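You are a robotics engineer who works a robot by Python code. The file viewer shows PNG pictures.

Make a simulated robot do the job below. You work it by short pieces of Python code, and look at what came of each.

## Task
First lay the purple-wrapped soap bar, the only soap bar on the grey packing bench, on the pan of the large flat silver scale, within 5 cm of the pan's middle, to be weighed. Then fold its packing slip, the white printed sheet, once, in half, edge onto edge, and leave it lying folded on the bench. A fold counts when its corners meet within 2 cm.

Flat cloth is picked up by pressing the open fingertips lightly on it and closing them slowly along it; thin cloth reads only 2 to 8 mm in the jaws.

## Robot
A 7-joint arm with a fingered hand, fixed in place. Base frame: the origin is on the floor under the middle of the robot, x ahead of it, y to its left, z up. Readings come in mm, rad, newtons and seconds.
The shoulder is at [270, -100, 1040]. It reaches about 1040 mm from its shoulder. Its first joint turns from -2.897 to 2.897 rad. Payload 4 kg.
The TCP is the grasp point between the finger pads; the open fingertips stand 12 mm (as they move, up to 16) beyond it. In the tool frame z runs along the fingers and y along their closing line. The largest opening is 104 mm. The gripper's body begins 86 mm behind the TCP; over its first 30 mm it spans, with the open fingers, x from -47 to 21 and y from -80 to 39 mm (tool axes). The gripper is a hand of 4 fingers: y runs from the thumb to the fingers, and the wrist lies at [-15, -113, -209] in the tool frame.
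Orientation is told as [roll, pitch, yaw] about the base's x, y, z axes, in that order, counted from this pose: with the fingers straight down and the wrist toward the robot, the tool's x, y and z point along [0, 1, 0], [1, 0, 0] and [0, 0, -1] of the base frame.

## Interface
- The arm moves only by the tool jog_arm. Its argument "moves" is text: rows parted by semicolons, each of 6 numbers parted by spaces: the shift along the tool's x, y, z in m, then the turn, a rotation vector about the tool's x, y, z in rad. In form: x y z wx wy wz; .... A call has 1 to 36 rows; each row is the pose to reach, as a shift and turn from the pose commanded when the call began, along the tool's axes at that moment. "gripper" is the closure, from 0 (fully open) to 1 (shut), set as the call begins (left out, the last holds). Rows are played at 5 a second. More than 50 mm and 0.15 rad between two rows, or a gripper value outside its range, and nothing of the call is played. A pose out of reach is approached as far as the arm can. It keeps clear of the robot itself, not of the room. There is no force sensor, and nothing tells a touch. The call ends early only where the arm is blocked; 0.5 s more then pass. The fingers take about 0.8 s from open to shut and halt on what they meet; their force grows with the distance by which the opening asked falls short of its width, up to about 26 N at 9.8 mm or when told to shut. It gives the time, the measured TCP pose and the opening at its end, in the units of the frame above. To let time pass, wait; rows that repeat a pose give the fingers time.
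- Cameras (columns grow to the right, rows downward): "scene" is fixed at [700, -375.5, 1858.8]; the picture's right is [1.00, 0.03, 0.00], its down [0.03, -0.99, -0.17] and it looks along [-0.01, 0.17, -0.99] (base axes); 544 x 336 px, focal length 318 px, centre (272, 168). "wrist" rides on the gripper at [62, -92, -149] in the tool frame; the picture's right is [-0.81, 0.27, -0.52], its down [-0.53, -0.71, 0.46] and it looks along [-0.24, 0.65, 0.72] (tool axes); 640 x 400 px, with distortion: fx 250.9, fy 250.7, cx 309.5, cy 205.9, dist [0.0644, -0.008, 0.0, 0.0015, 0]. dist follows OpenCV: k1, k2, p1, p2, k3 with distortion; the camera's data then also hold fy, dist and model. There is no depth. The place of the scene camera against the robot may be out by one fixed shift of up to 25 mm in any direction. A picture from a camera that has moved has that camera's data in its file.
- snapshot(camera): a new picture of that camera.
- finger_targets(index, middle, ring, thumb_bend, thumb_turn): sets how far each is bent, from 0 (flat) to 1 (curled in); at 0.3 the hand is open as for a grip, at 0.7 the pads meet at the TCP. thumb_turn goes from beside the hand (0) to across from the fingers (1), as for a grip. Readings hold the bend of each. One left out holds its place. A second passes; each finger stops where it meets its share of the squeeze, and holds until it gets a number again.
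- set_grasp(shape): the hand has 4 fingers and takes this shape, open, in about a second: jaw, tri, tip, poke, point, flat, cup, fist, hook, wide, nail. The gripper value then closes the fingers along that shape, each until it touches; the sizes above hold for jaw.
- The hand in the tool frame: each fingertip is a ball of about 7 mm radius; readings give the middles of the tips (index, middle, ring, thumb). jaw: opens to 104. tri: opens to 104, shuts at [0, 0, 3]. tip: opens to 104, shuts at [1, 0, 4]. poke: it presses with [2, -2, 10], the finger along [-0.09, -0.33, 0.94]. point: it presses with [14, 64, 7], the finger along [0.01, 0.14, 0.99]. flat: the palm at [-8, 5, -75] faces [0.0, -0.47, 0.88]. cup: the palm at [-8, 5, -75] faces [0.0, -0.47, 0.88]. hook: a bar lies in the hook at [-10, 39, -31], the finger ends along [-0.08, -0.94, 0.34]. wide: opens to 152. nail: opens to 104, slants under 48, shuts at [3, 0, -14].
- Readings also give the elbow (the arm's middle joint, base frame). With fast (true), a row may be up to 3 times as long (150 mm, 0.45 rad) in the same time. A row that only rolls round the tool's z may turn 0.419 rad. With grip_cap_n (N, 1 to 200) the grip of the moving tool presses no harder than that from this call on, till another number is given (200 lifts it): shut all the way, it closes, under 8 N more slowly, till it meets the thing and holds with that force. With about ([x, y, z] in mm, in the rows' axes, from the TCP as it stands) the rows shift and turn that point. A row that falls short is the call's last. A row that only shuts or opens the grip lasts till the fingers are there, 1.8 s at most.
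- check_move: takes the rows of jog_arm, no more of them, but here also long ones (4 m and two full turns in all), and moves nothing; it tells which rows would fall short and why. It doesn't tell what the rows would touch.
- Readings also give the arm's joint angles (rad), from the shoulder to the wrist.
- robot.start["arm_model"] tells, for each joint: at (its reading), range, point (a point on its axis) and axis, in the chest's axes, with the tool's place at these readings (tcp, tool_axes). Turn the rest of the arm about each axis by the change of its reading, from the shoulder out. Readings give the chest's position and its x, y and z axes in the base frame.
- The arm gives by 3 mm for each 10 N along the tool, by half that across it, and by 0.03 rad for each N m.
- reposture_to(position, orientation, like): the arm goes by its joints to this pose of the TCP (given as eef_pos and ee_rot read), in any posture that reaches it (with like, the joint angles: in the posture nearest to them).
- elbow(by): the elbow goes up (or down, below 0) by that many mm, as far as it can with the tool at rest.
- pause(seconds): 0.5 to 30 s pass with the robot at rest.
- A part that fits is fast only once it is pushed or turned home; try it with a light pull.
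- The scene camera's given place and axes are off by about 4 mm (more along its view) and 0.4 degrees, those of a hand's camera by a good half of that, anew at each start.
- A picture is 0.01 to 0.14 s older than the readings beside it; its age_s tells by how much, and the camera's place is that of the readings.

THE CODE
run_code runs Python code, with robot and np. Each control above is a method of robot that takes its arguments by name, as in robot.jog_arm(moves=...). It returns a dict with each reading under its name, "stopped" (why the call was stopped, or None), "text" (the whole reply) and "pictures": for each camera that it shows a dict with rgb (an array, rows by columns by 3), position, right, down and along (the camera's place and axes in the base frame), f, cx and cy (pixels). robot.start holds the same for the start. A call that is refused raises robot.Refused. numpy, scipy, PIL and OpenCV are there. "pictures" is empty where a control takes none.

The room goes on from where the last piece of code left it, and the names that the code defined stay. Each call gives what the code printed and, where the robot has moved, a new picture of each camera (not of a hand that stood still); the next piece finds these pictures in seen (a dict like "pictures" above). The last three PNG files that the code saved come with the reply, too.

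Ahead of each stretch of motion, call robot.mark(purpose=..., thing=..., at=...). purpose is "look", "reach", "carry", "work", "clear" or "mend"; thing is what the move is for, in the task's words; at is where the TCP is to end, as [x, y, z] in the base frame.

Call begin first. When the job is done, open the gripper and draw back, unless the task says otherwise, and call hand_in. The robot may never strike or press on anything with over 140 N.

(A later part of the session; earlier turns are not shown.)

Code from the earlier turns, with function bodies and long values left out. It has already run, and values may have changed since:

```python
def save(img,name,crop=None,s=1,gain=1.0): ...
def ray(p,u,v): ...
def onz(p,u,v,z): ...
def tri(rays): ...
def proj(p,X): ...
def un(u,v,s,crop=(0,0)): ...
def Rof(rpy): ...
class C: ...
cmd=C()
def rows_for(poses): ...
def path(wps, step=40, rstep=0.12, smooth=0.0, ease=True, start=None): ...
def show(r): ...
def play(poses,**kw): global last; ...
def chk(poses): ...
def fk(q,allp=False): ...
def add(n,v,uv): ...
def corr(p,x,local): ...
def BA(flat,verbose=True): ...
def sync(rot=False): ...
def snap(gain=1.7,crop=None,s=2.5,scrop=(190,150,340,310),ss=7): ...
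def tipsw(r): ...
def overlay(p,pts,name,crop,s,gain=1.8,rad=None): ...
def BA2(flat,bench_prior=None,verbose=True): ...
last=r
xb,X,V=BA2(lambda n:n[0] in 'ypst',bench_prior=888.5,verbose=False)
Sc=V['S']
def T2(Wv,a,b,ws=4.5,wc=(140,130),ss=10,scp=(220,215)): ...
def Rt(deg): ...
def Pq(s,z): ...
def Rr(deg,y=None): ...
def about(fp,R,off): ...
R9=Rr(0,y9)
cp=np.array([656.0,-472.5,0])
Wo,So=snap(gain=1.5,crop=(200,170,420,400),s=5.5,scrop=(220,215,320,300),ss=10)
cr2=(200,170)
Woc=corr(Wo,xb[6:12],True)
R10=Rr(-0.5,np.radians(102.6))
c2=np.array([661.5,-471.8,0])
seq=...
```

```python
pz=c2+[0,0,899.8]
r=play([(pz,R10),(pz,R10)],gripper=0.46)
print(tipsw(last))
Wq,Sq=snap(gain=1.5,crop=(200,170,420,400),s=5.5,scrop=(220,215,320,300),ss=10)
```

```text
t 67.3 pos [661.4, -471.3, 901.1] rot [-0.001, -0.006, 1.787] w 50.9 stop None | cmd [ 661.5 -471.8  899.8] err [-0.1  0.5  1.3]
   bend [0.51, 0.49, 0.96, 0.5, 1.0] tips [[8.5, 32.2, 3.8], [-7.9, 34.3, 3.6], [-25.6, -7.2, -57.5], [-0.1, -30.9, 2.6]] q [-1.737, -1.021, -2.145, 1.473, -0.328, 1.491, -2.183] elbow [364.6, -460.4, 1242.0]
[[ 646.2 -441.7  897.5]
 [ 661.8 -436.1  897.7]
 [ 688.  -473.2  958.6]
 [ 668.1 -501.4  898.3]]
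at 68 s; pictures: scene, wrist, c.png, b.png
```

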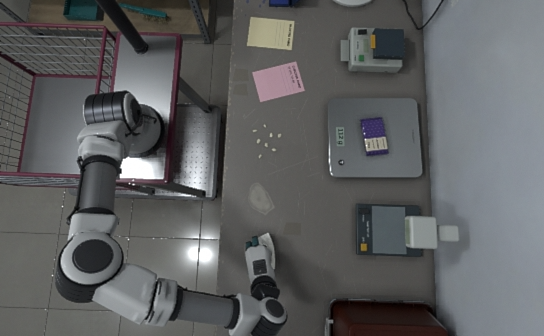

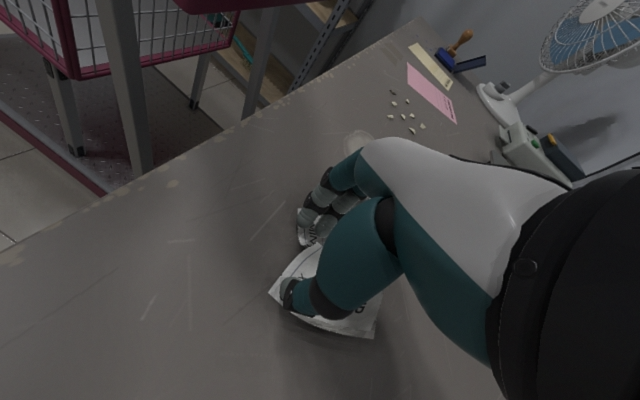

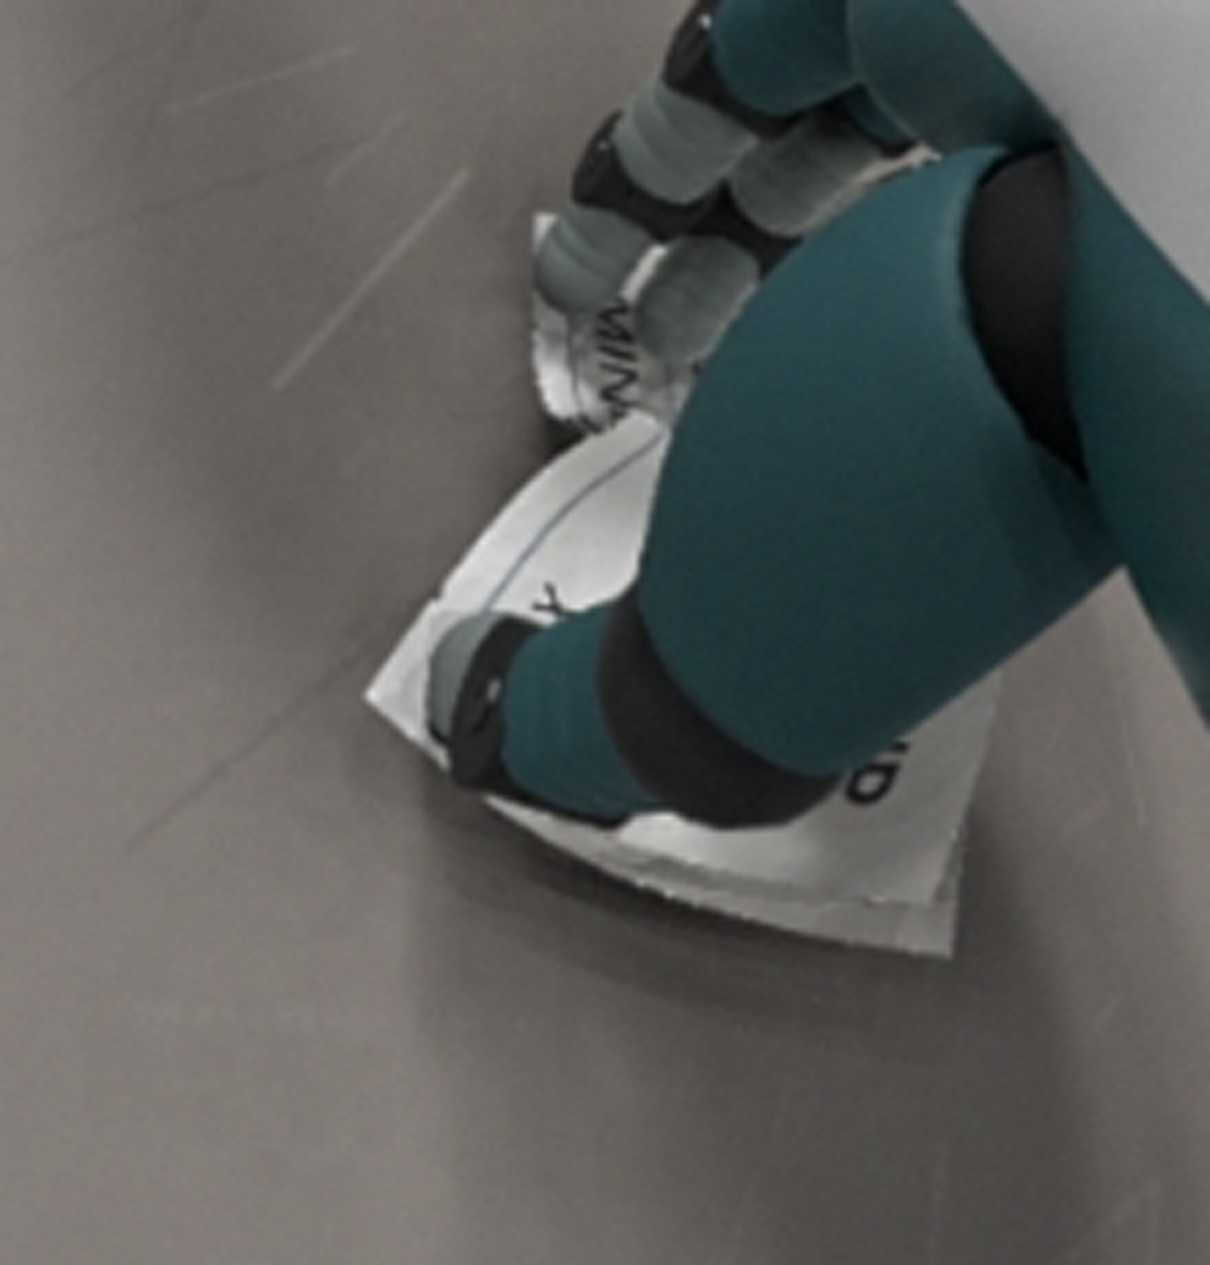

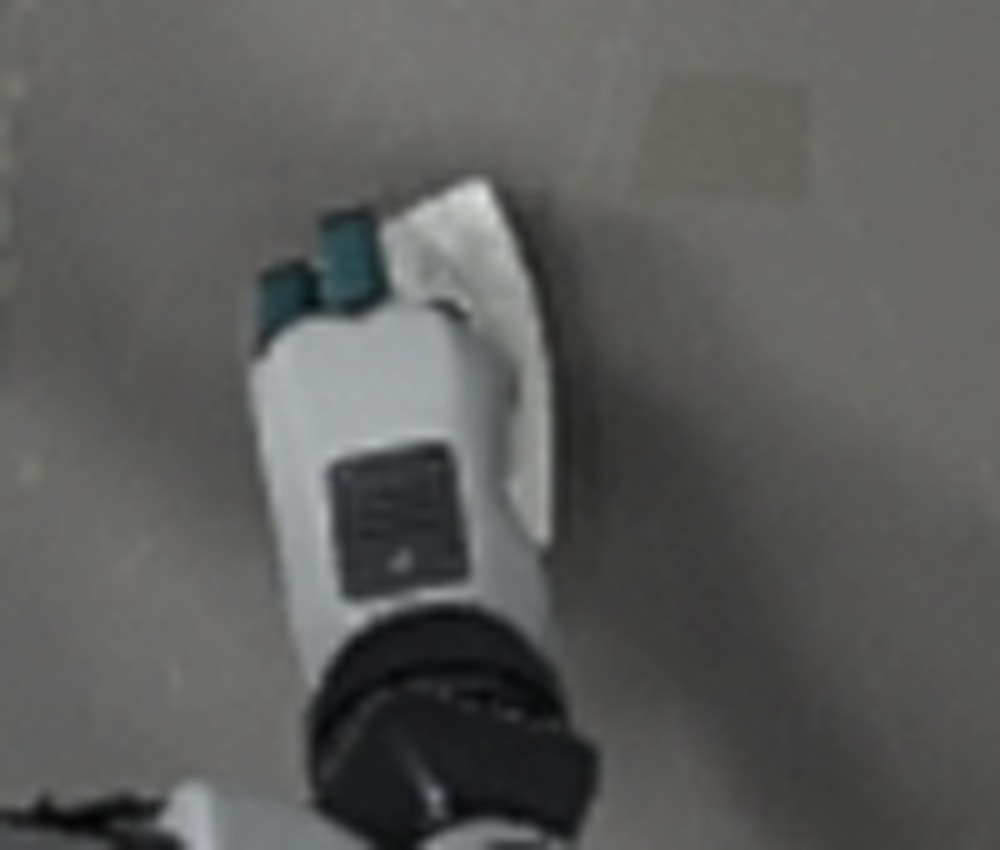

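```python
r=play([(c2+[0,0,z],R10) for z in (900.5,901.2,901.8)])
print(tipsw(last))
Wr,Sr=snap(gain=1.5,crop=(200,170,420,400),s=5.5,scrop=(220,215,320,300),ss=10)
```

```text
t 68.7 pos [661.9, -472.4, 900.1] rot [-0.001, -0.006, 1.787] w 41.9 stop None | cmd [ 661.5 -471.8  901.8] err [ 0.4 -0.6 -1.7]
   bend [0.55, 0.54, 0.97, 0.54, 1.0] tips [[7.8, 26.8, 3.7], [-8.9, 27.7, 2.9], [-25.6, -7.2, -57.5], [0.6, -27.0, 1.7]] q [-1.737, -1.019, -2.143, 1.473, -0.326, 1.492, -2.183] elbow [362.9, -461.0, 1244.0]
[[ 648.5 -447.9  896.6]
 [ 664.6 -443.4  897.4]
 [ 688.5 -474.3  957.6]
 [ 667.1 -498.9  898.2]]
at 69 s; pictures: scene, wrist, c.png, b.png
```

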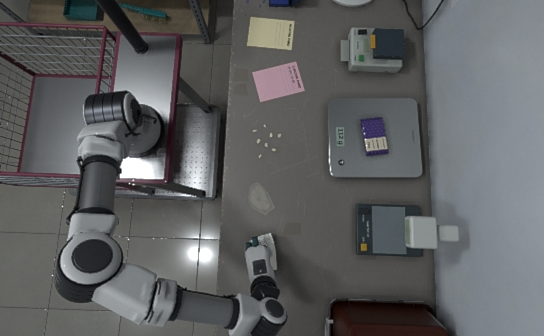

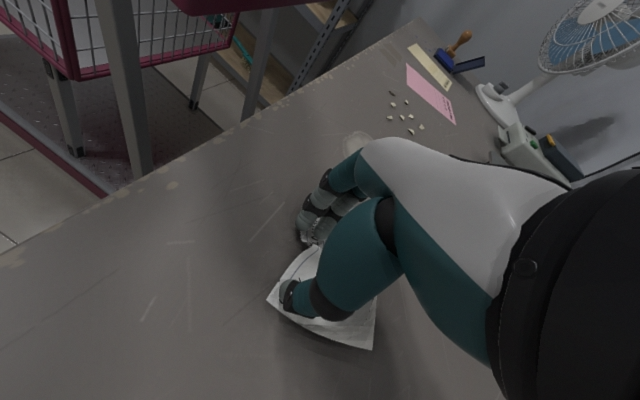

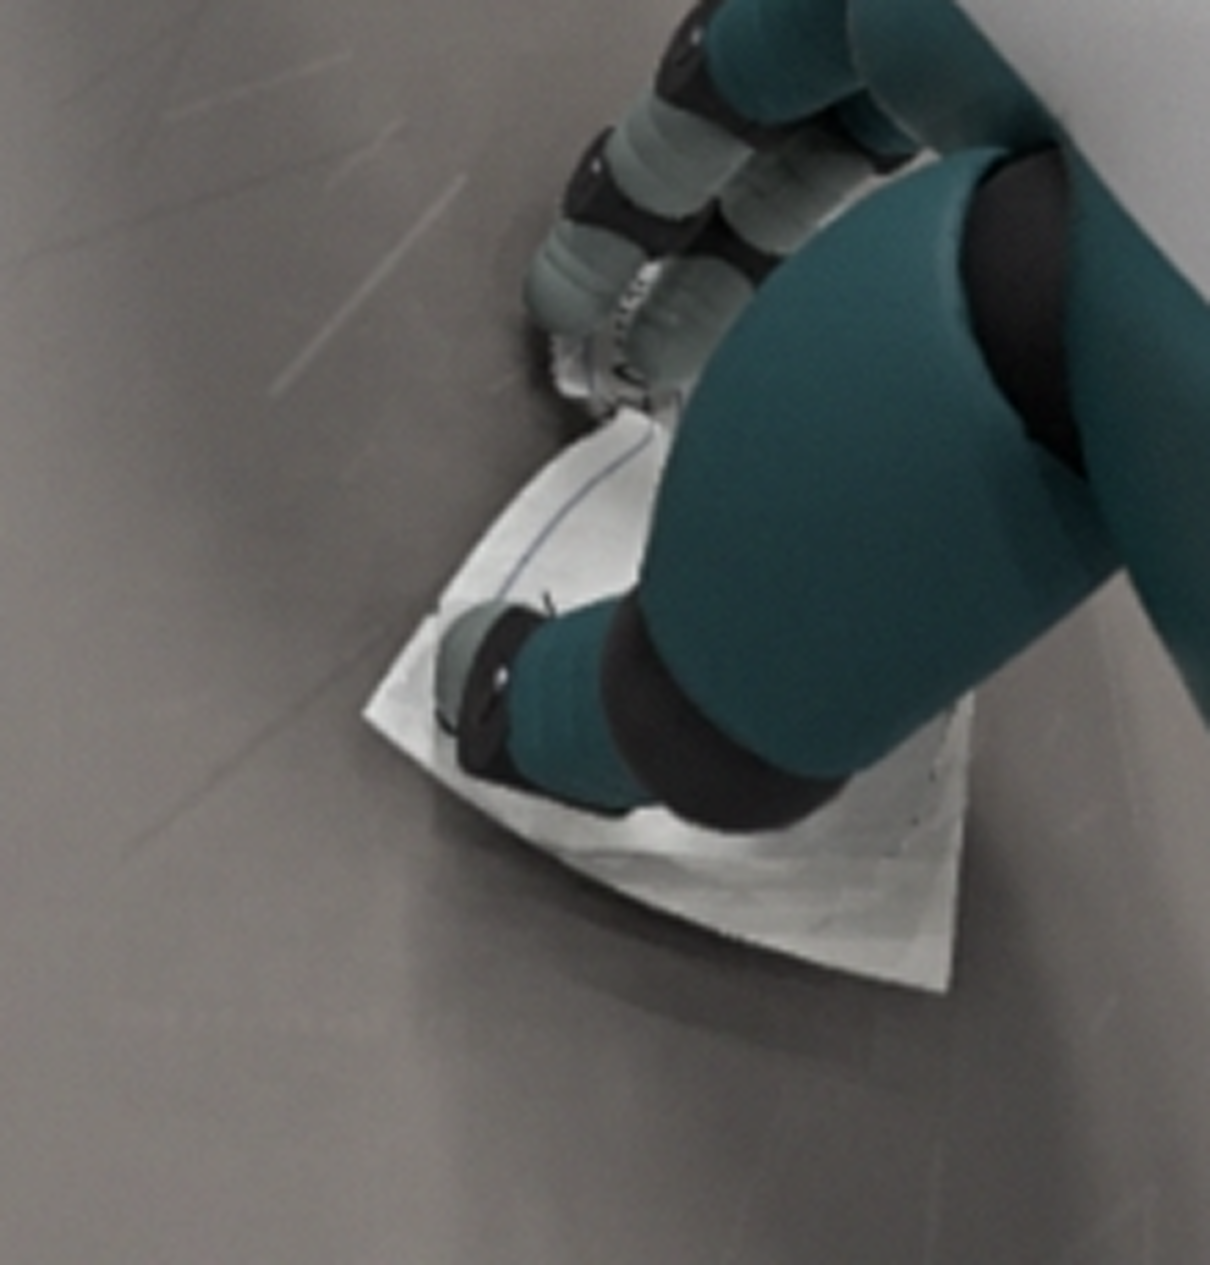

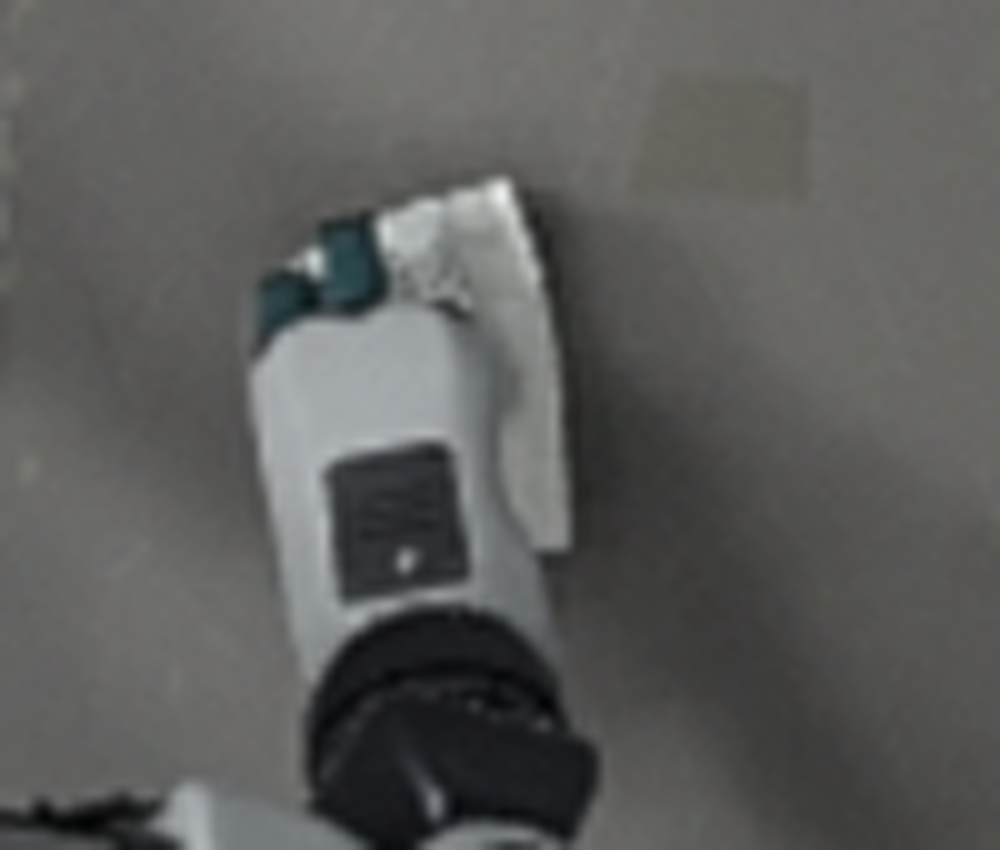

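```python
r=play([(c2+[0,0,900.5],R10)],grip_cap_n=5)
r=robot.finger_targets(index=0.47,middle=0.47,thumb_bend=0.53);last=r;show(r)
print(tipsw(last))
Ws,Ss=snap(gain=1.5,crop=(200,170,420,400),s=5.5,scrop=(220,215,320,300),ss=10)
```

```text
t 69.2 pos [661.4, -472.3, 899.7] rot [-0.001, -0.006, 1.787] w 42.0 stop None | cmd [ 661.5 -471.8  900.5] err [-0.1 -0.5 -0.8]
   bend [0.55, 0.54, 0.96, 0.53, 1.0] tips [[7.8, 26.8, 3.7], [-8.9, 27.7, 2.9], [-24.5, -6.6, -56.6], [0.6, -27.0, 1.7]] q [-1.737, -1.021, -2.143, 1.473, -0.326, 1.491, -2.183] elbow [365.7, -463.6, 1242.4]
t 70.4 pos [661.4, -472.3, 899.9] rot [-0.001, -0.006, 1.787] w 51.2 stop None | cmd [ 661.5 -471.8  900.5] err [-0.1 -0.5 -0.6]
   bend [0.47, 0.48, 0.96, 0.52, 1.0] tips [[6.3, 35.7, 4.1], [-10.9, 36.5, 3.6], [-25.9, -7.3, -55.5], [0.4, -29.9, 2.9]] q [-1.737, -1.021, -2.143, 1.473, -0.326, 1.491, -2.183] elbow [365.7, -463.6, 1242.4]
[[ 647.6 -438.8  896. ]
 [ 664.2 -434.3  896.5]
 [ 688.3 -474.2  955.4]
 [ 667.4 -501.6  896.8]]
at 70 s; pictures: scene, wrist, c.png, b.png
```

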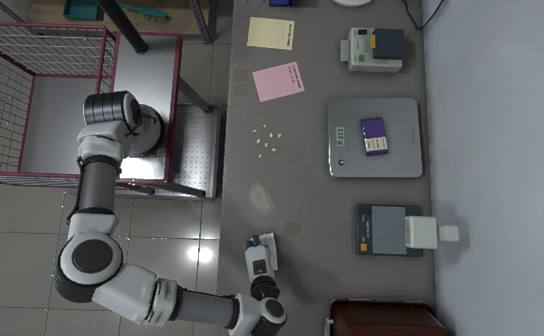

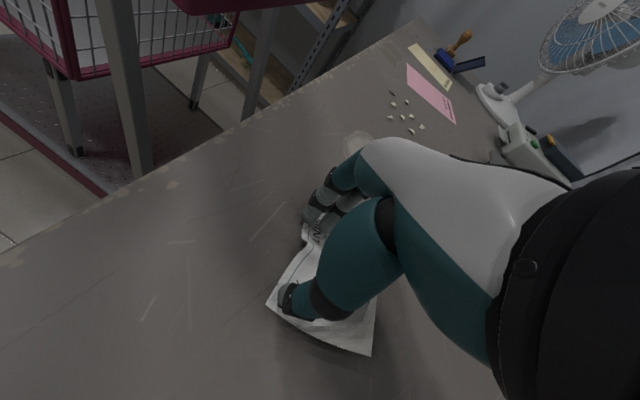

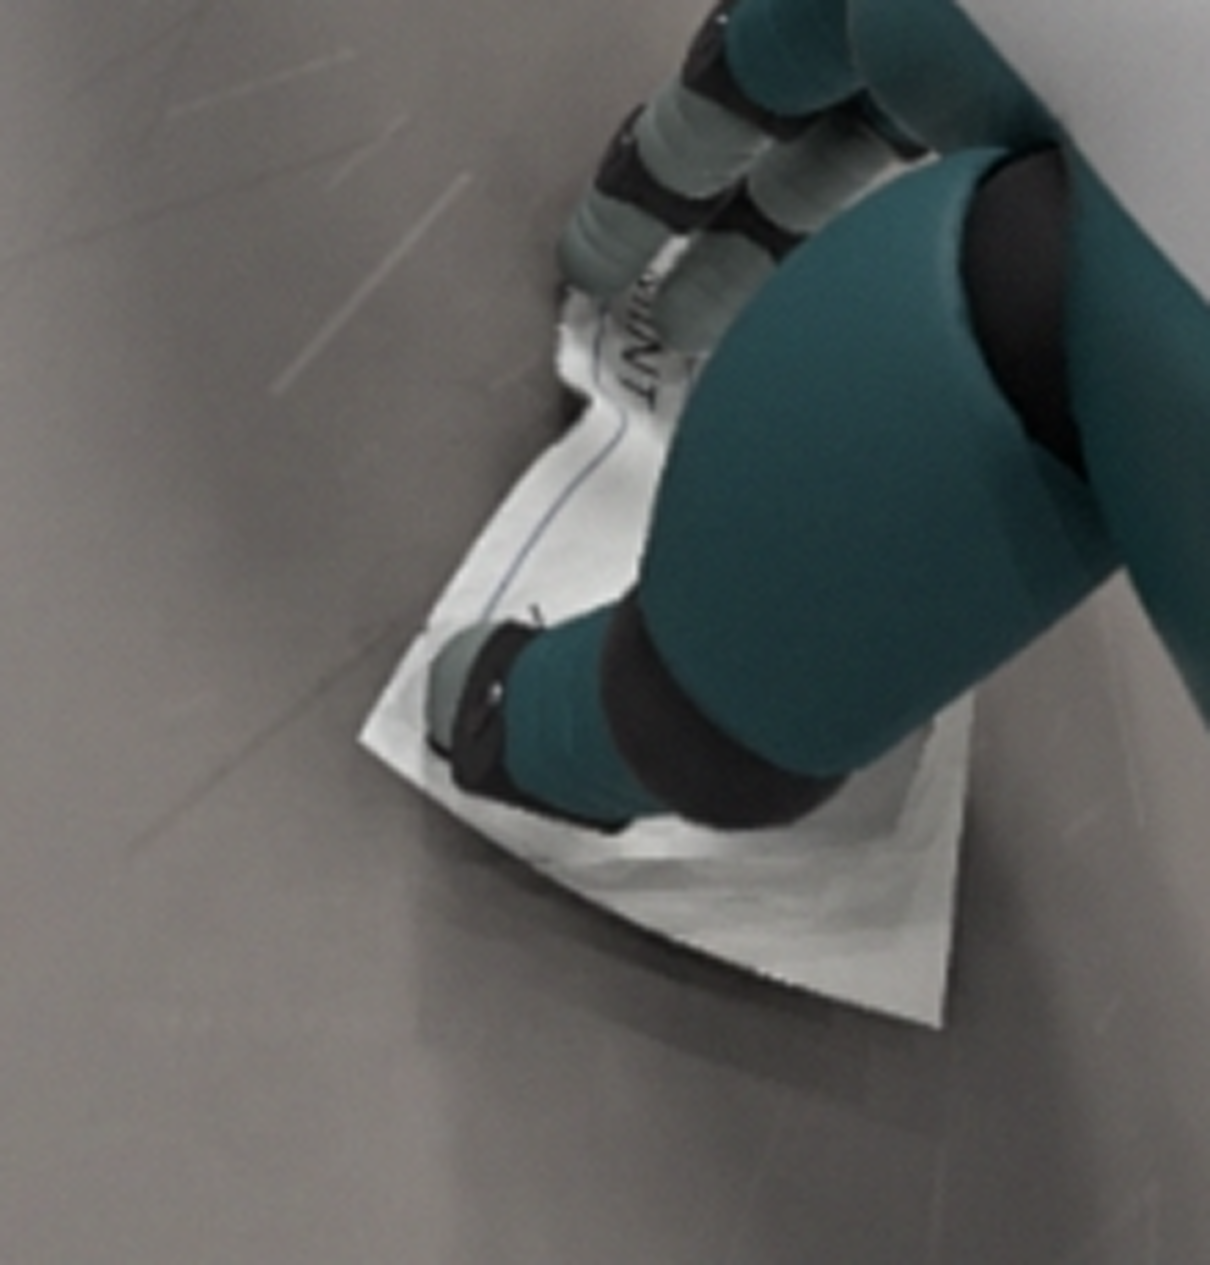

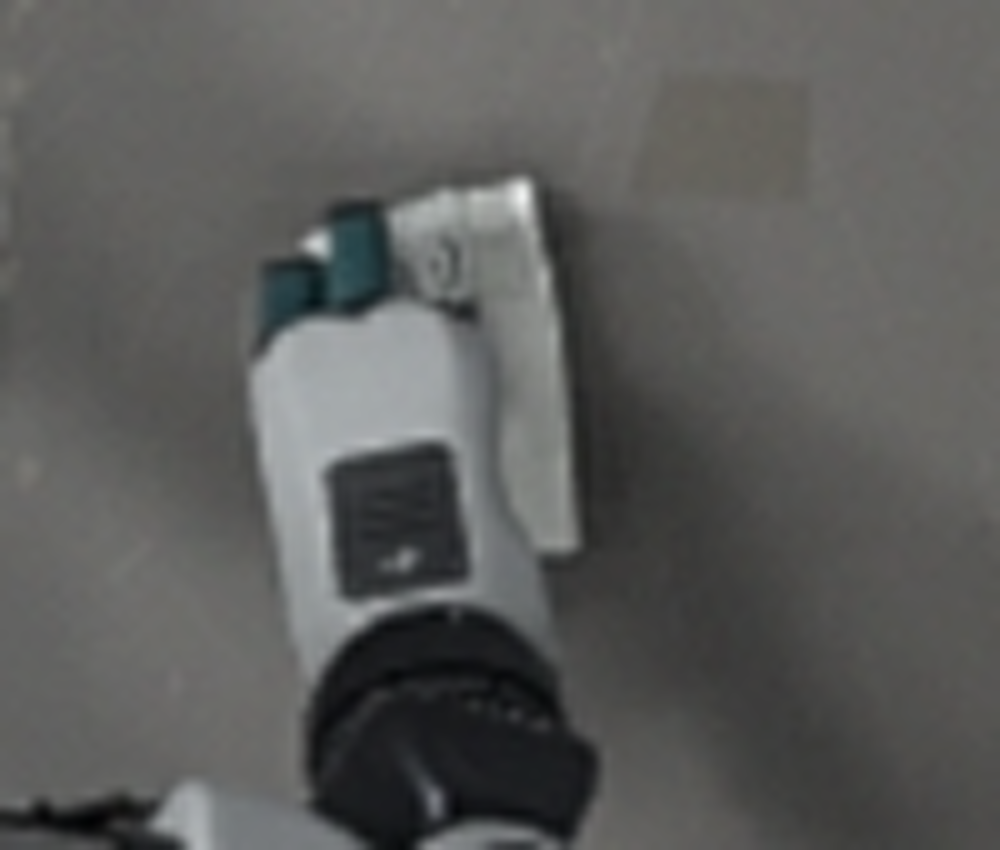

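```python
r=robot.finger_targets(index=0.42,middle=0.42,thumb_bend=0.46);last=r;show(r)
print(tipsw(last))
Wt,St=snap(gain=1.5,crop=(200,170,420,400),s=5.5,scrop=(220,215,320,300),ss=10)
```

```text
t 71.2 pos [661.4, -472.3, 899.8] rot [-0.001, -0.006, 1.787] w 67.1 stop None | cmd [ 661.5 -471.8  900.5] err [-0.1 -0.5 -0.7]
   bend [0.42, 0.43, 0.96, 0.45, 1.0] tips [[6.5, 42.9, 4.8], [-11.4, 43.0, 3.9], [-25.9, -7.3, -55.5], [-1.8, -38.3, 2.9]] q [-1.737, -1.021, -2.143, 1.473, -0.326, 1.491, -2.183] elbow [365.7, -463.6, 1242.4]
[[ 645.8 -431.8  895.3]
 [ 663.3 -427.8  896.2]
 [ 688.3 -474.2  955.3]
 [ 671.4 -509.3  896.7]]
at 71 s; pictures: scene, wrist, c.png, b.png
```

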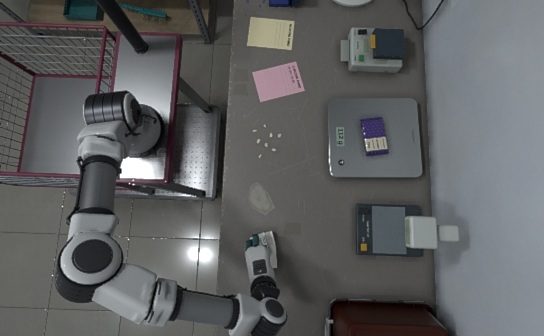

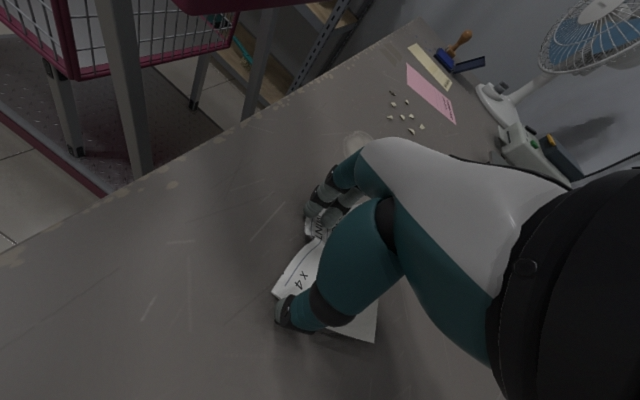

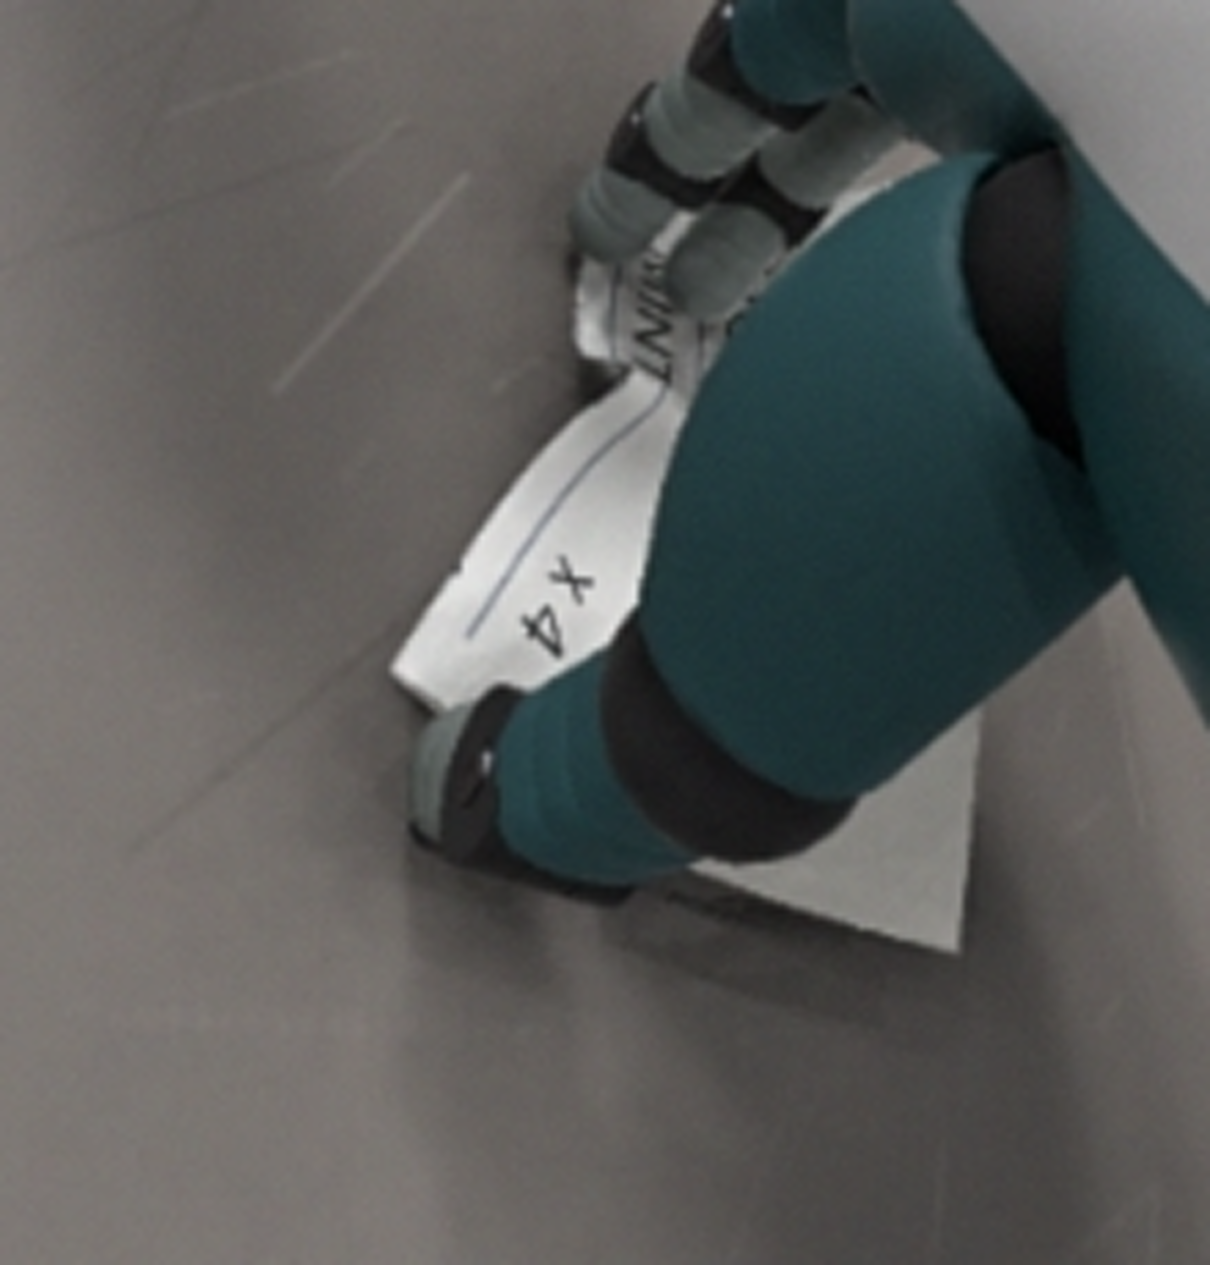

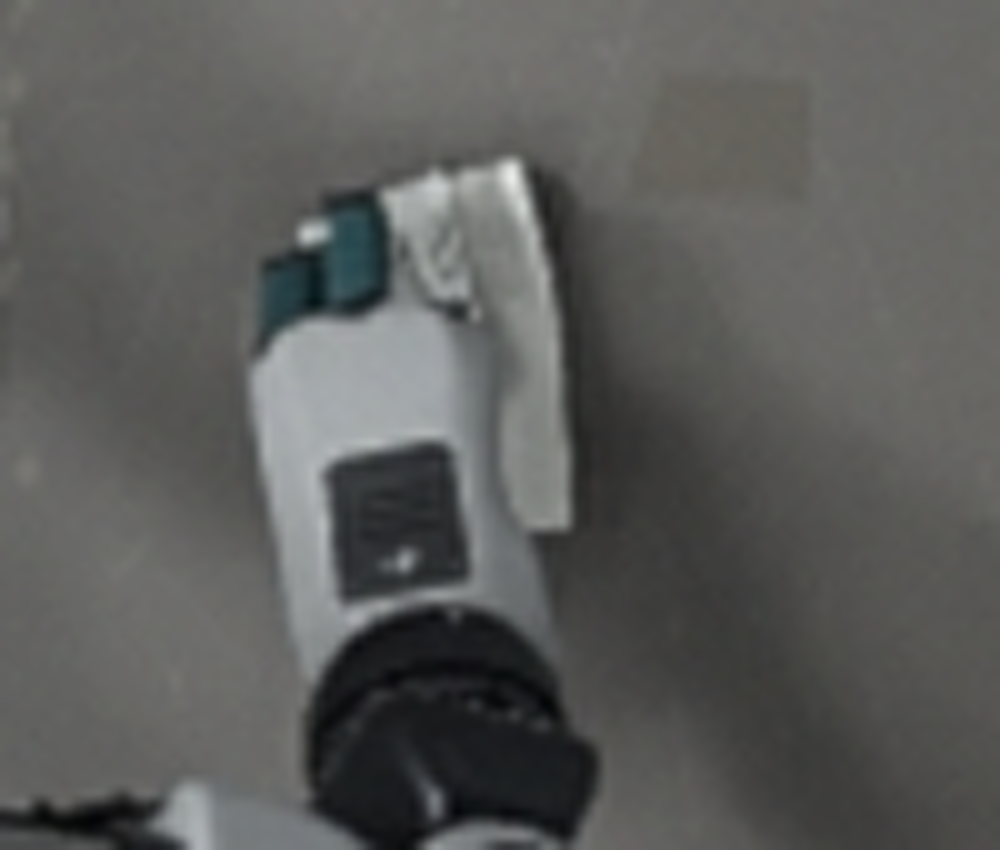

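```python
Wtc=corr(Wt,xb[6:12],True)
for n,a in [('apexR',(390,668)),('x',(570,578)),('4',(542,632)),('crest',(636,368)),('plL',(578,345))]: print(n,[onz(Wtc,*un(*a,5.5,cr2),z) for z in (890,895,900,910)])
y10=np.radians(102.6)
fo=np.array([0,43,4.])
fp=cmd.p+cmd.R@fo
seq=[(about(fp,Rr(d,y10),fo),Rr(d,y10)) for d in (3,7,9)]
r=play(seq)
r=robot.finger_targets(thumb_bend=0.585);last=r;show(r)
seq=[(about(fp+[0,0,dz],Rr(d,y10),fo),Rr(d,y10)) for d,dz in ((5,-0.3),(1,-0.8),(-1.5,-1.1))]
r=play(seq)
print(tipsw(last))
Wu,Su=snap(gain=1.5,crop=(200,170,420,400),s=5.5,scrop=(220,215,320,300),ss=10)
```

```text
apexR [array([ 659.7, -504.1,  890. ]), array([ 658.6, -506.3,  895. ]), array([ 657.5, -508.5,  900. ]), array([ 655.2, -512.9,  910. ])]
x [array([ 673.3, -478.9,  890. ]), array([ 671.8, -481.9,  895. ]), array([ 670.3, -484.9,  900. ]), array([ 667.2, -490.9,  910. ])]
4 [array([ 673.8, -487.5,  890. ]), array([ 672.2, -490.2,  895. ]), array([ 670.6, -493. ,  900. ]), array([ 667.5, -498.4,  910. ])]
crest [array([ 665.7, -444.6,  890. ]), array([ 664.4, -448.7,  895. ]), array([ 663.1, -452.7,  900. ]), array([ 660.4, -460.9,  910. ])]
plL [array([ 656.4, -448.7,  890. ]), array([ 655.3, -452.6,  895. ]), array([ 654.3, -456.6,  900. ]), array([ 652.3, -464.5,  910. ])]
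t 72.1 pos [663.0, -472.0, 907.1] rot [0.006, 0.156, 1.787] w 67.6 stop None | cmd [ 661.2 -470.6  907.6] err [ 1.8 -1.4 -0.5]
   bend [0.42, 0.42, 0.96, 0.45, 1.0] tips [[6.5, 42.9, 4.8], [-11.4, 43.0, 3.9], [-25.9, -7.3, -55.5], [-1.8, -38.3, 2.9]] q [-1.721, -0.932, -2.136, 1.585, -0.403, 1.354, -2.136] elbow [355.7, -444.0, 1274.6]
t 73.2 pos [663.1, -472.0, 907.2] rot [0.006, 0.156, 1.787] w 52.5 stop None | cmd [ 661.2 -470.6  907.6] err [ 1.9 -1.4 -0.4]
   bend [0.42, 0.42, 0.96, 0.5, 1.0] tips [[6.5, 42.9, 4.8], [-11.4, 43.0, 3.9], [-25.9, -7.3, -55.5], [0.8, -23.3, 2.9]] q [-1.721, -0.932, -2.135, 1.585, -0.403, 1.354, -2.136] elbow [356.7, -444.5, 1274.6]
t 74.2 pos [663.2, -472.3, 901.6] rot [0.0, -0.019, 1.787] w 52.2 stop None | cmd [ 661.5 -471.9  898.6] err [ 1.7 -0.4  3. ]
   bend [0.42, 0.42, 0.96, 0.51, 1.0] tips [[6.5, 42.9, 4.8], [-11.4, 43.0, 3.9], [-25.9, -7.3, -55.5], [0.8, -23.3, 2.9]] q [-1.733, -1.037, -2.129, 1.461, -0.335, 1.51, -2.171] elbow [362.3, -464.1, 1239.8]
[[ 647.6 -431.7  897.6]
 [ 665.1 -427.8  898.5]
 [ 690.3 -474.9  957. ]
 [ 667.4 -495.2  898.3]]
at 74 s; pictures: scene, wrist, c.png, b.png
```

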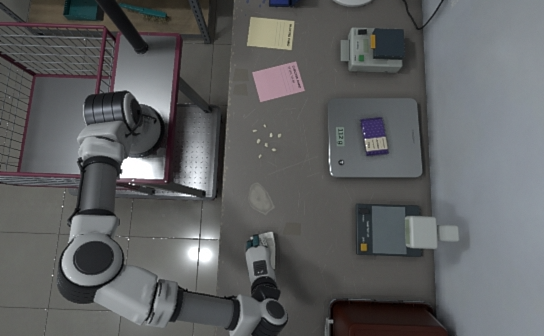

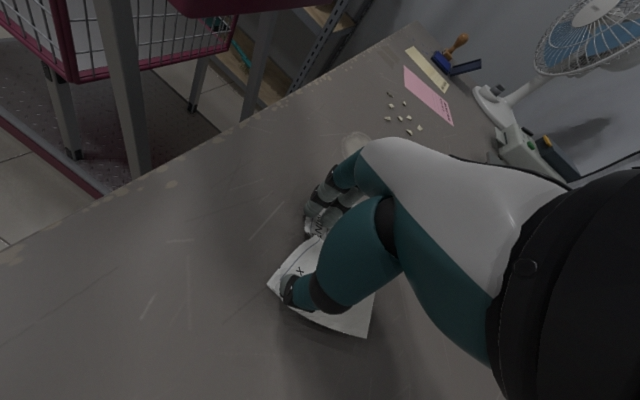

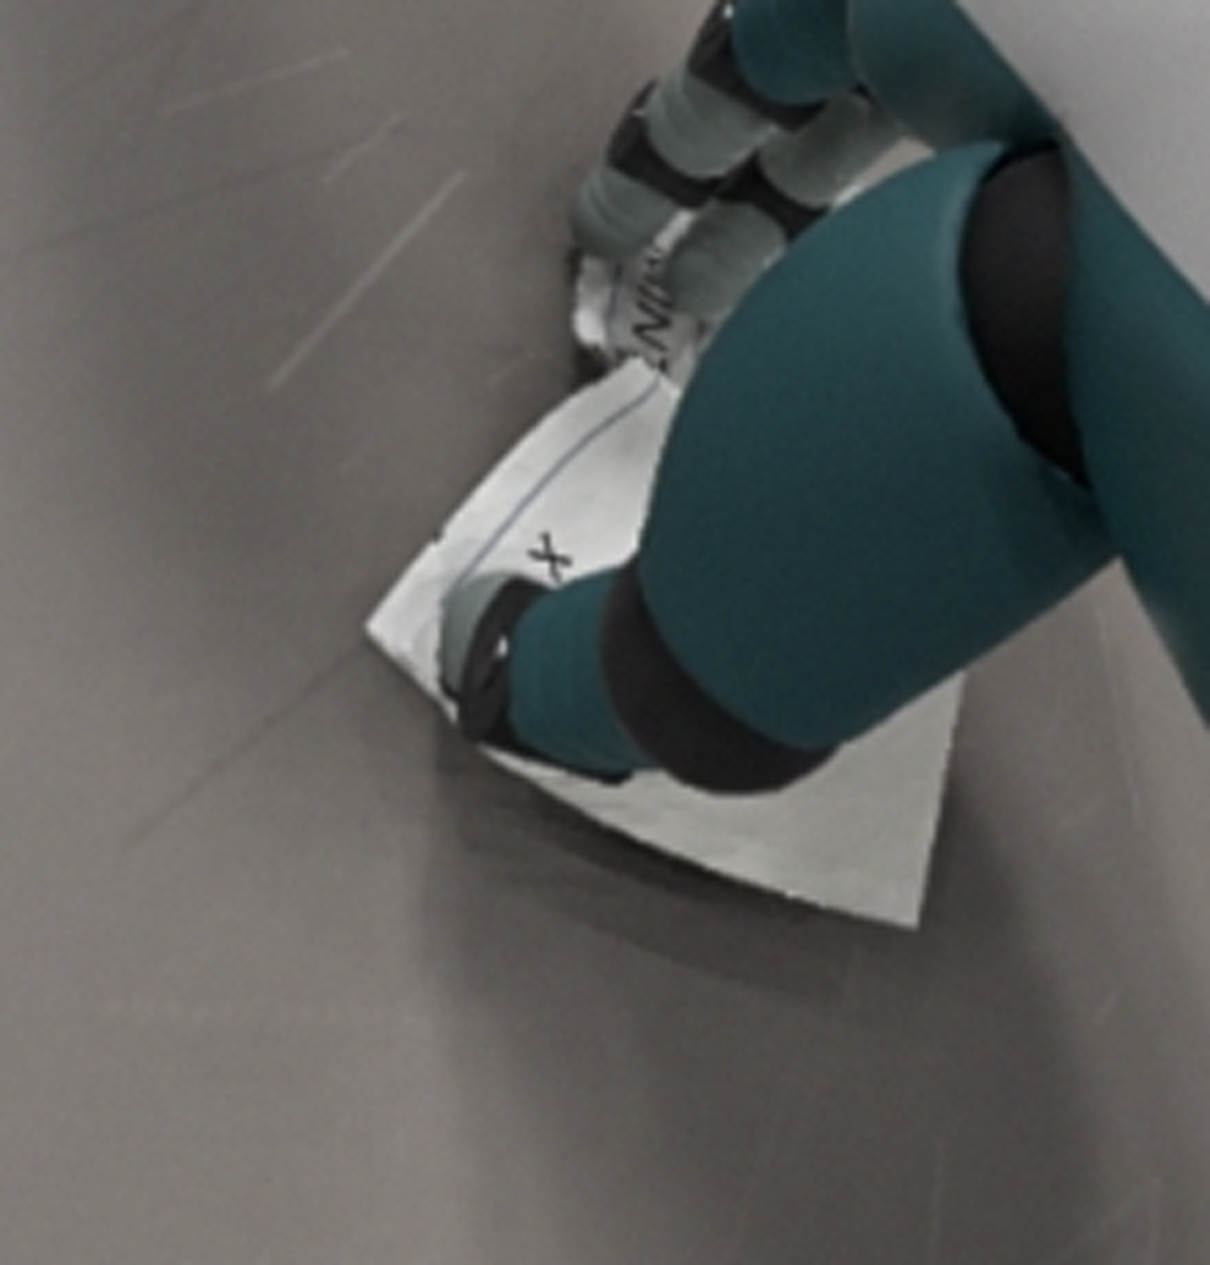

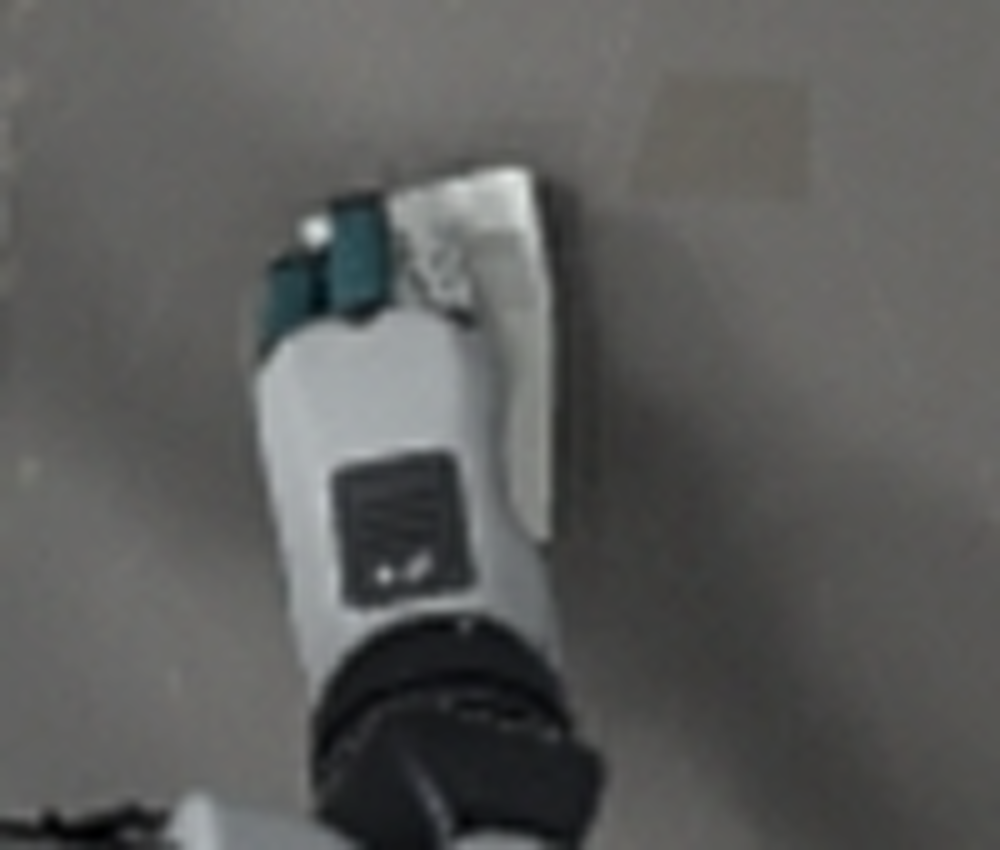

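```python
to=np.array([0,-23,3.]);tp=cmd.p+cmd.R@to
r=play([(about(tp+[0,0,0.2],Rr(-0.5,y10),to),Rr(-0.5,y10))])
r=robot.finger_targets(index=0.32,middle=0.32);last=r;show(r)
print(tipsw(last))
Wv,Sv=snap(gain=1.5,crop=(200,170,420,400),s=5.5,scrop=(220,215,320,300),ss=10)
```

```text
t 75.1 pos [662.9, -471.8, 901.1] rot [0.004, -0.005, 1.788] w 52.6 stop None | cmd [ 661.5 -471.8  898.4] err [ 1.4 -0.   2.7]
   bend [0.42, 0.42, 0.96, 0.52, 1.0] tips [[6.5, 42.9, 4.8], [-11.4, 43.0, 3.9], [-25.9, -7.3, -55.5], [0.8, -23.3, 2.9]] q [-1.74, -1.021, -2.145, 1.471, -0.33, 1.492, -2.18] elbow [365.4, -465.6, 1243.8]
t 76.4 pos [662.7, -472.0, 900.2] rot [0.006, -0.005, 1.786] w 52.2 stop None | cmd [ 661.5 -471.8  898.4] err [ 1.2 -0.2  1.8]
   bend [0.42, 0.33, 0.96, 0.52, 1.0] tips [[6.3, 42.7, 4.9], [-11.5, 54.9, 4.2], [-25.9, -7.3, -55.5], [0.8, -23.3, 2.9]] q [-1.74, -1.021, -2.147, 1.471, -0.328, 1.492, -2.18] elbow [365.4, -465.6, 1243.8]
[[ 647.4 -431.6  895.6]
 [ 662.2 -415.9  896.2]
 [ 689.9 -473.8  955.5]
 [ 666.9 -494.9  897.2]]
at 76 s; pictures: scene, wrist, c.png, b.png
```

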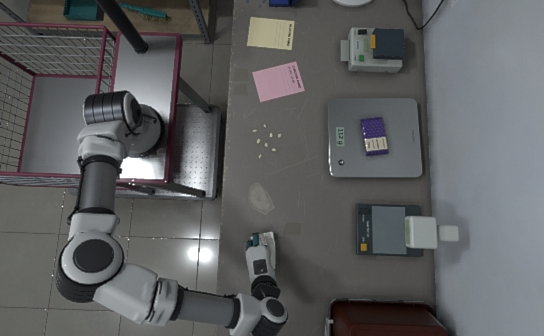

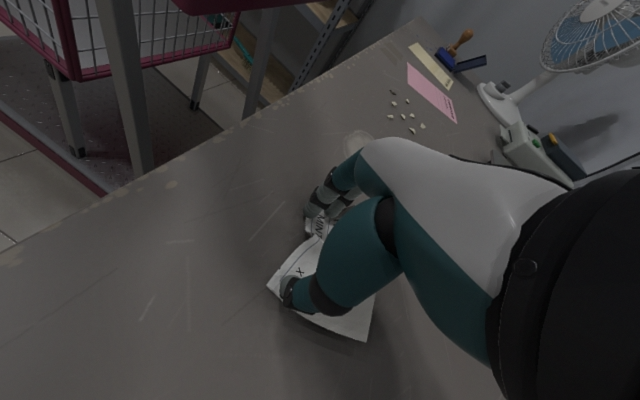

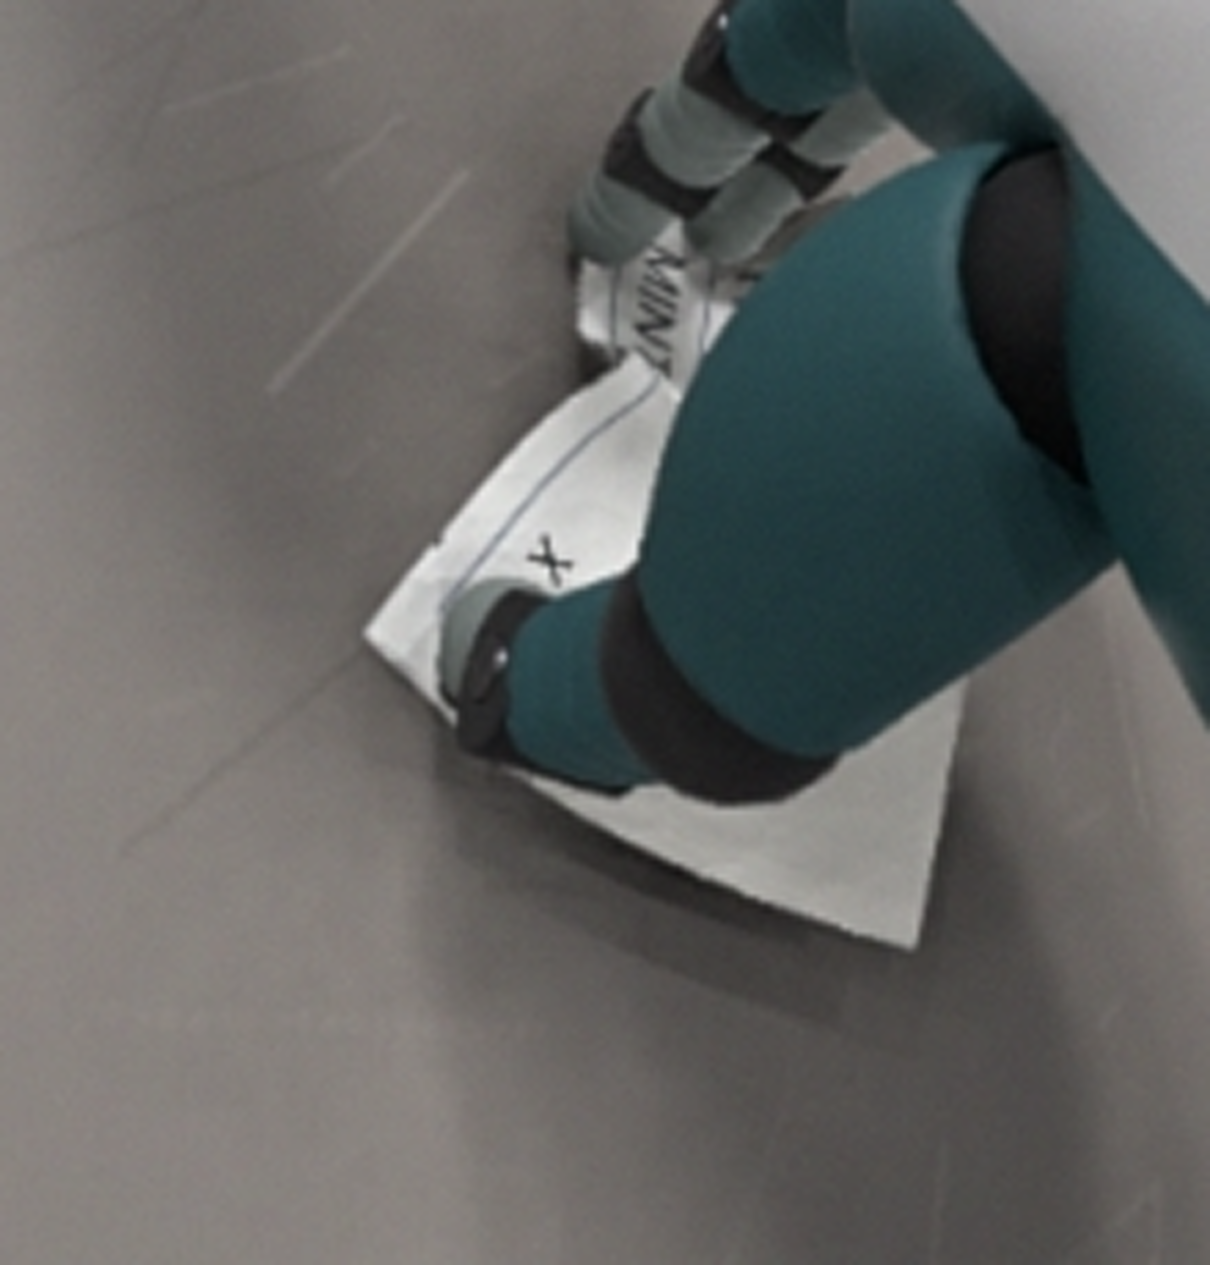

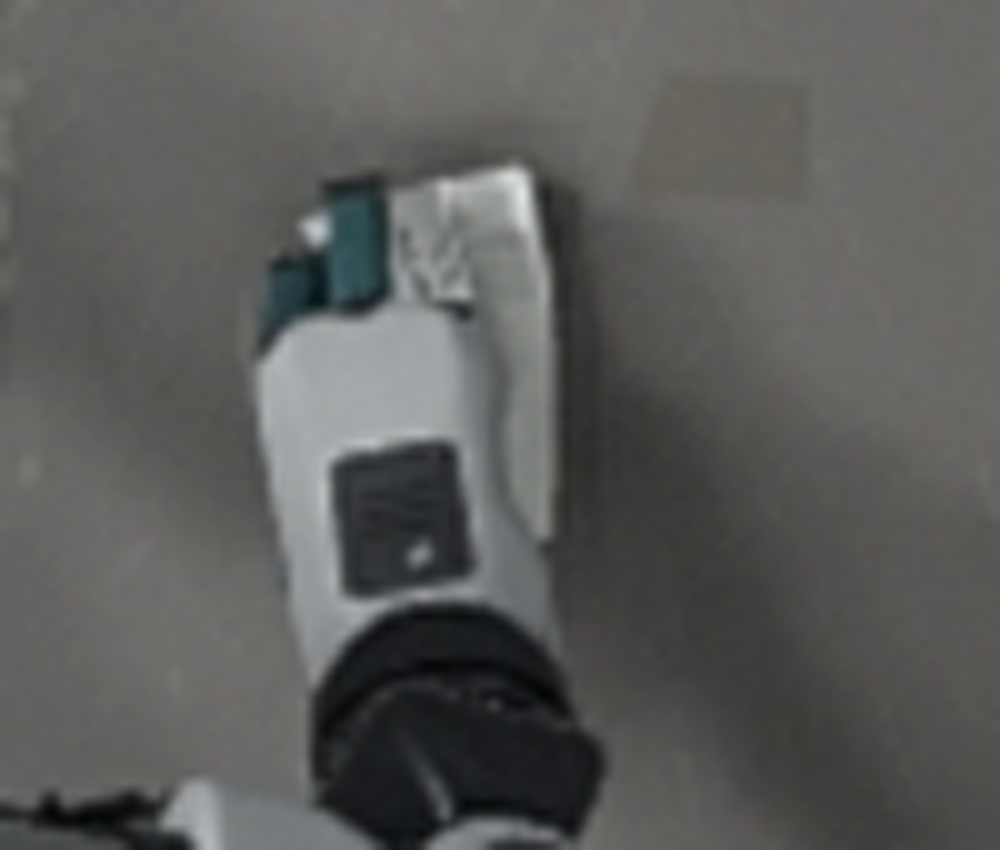

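```python
r=play([(cmd.p+[0,0,0.9],cmd.R)],grip_cap_n=20)
r=robot.finger_targets(index=0.31);last=r;show(r)
print(tipsw(last))
Ww,Sw=snap(gain=1.5,crop=(200,170,420,400),s=5.5,scrop=(220,215,320,300),ss=10)
```

```text
t 77.1 pos [662.8, -471.7, 900.3] rot [0.007, -0.009, 1.786] w 57.0 stop None | cmd [ 661.5 -471.8  899.3] err [1.3 0.1 1. ]
   bend [0.38, 0.32, 0.96, 0.52, 1.0] tips [[5.8, 48.3, 5.3], [-12.2, 56.1, 4.0], [-25.9, -7.3, -55.5], [0.3, -24.4, 3.6]] q [-1.74, -1.021, -2.147, 1.471, -0.328, 1.494, -2.178] elbow [365.4, -465.6, 1243.8]
t 78.1 pos [662.8, -471.6, 900.3] rot [0.007, -0.009, 1.786] w 66.0 stop None | cmd [ 661.5 -471.8  899.3] err [1.3 0.2 1. ]
   bend [0.32, 0.32, 0.96, 0.51, 1.0] tips [[5.9, 56.2, 3.7], [-12.2, 56.1, 4.0], [-25.9, -7.3, -55.5], [0.3, -24.4, 3.6]] q [-1.74, -1.021, -2.147, 1.471, -0.328, 1.494, -2.178] elbow [365.4, -465.6, 1243.8]
[[ 645.  -417.9  897.1]
 [ 662.7 -414.2  896.7]
 [ 690.1 -473.6  955.5]
 [ 667.7 -495.5  896.5]]
at 78 s; pictures: scene, wrist, c.png, b.png
```

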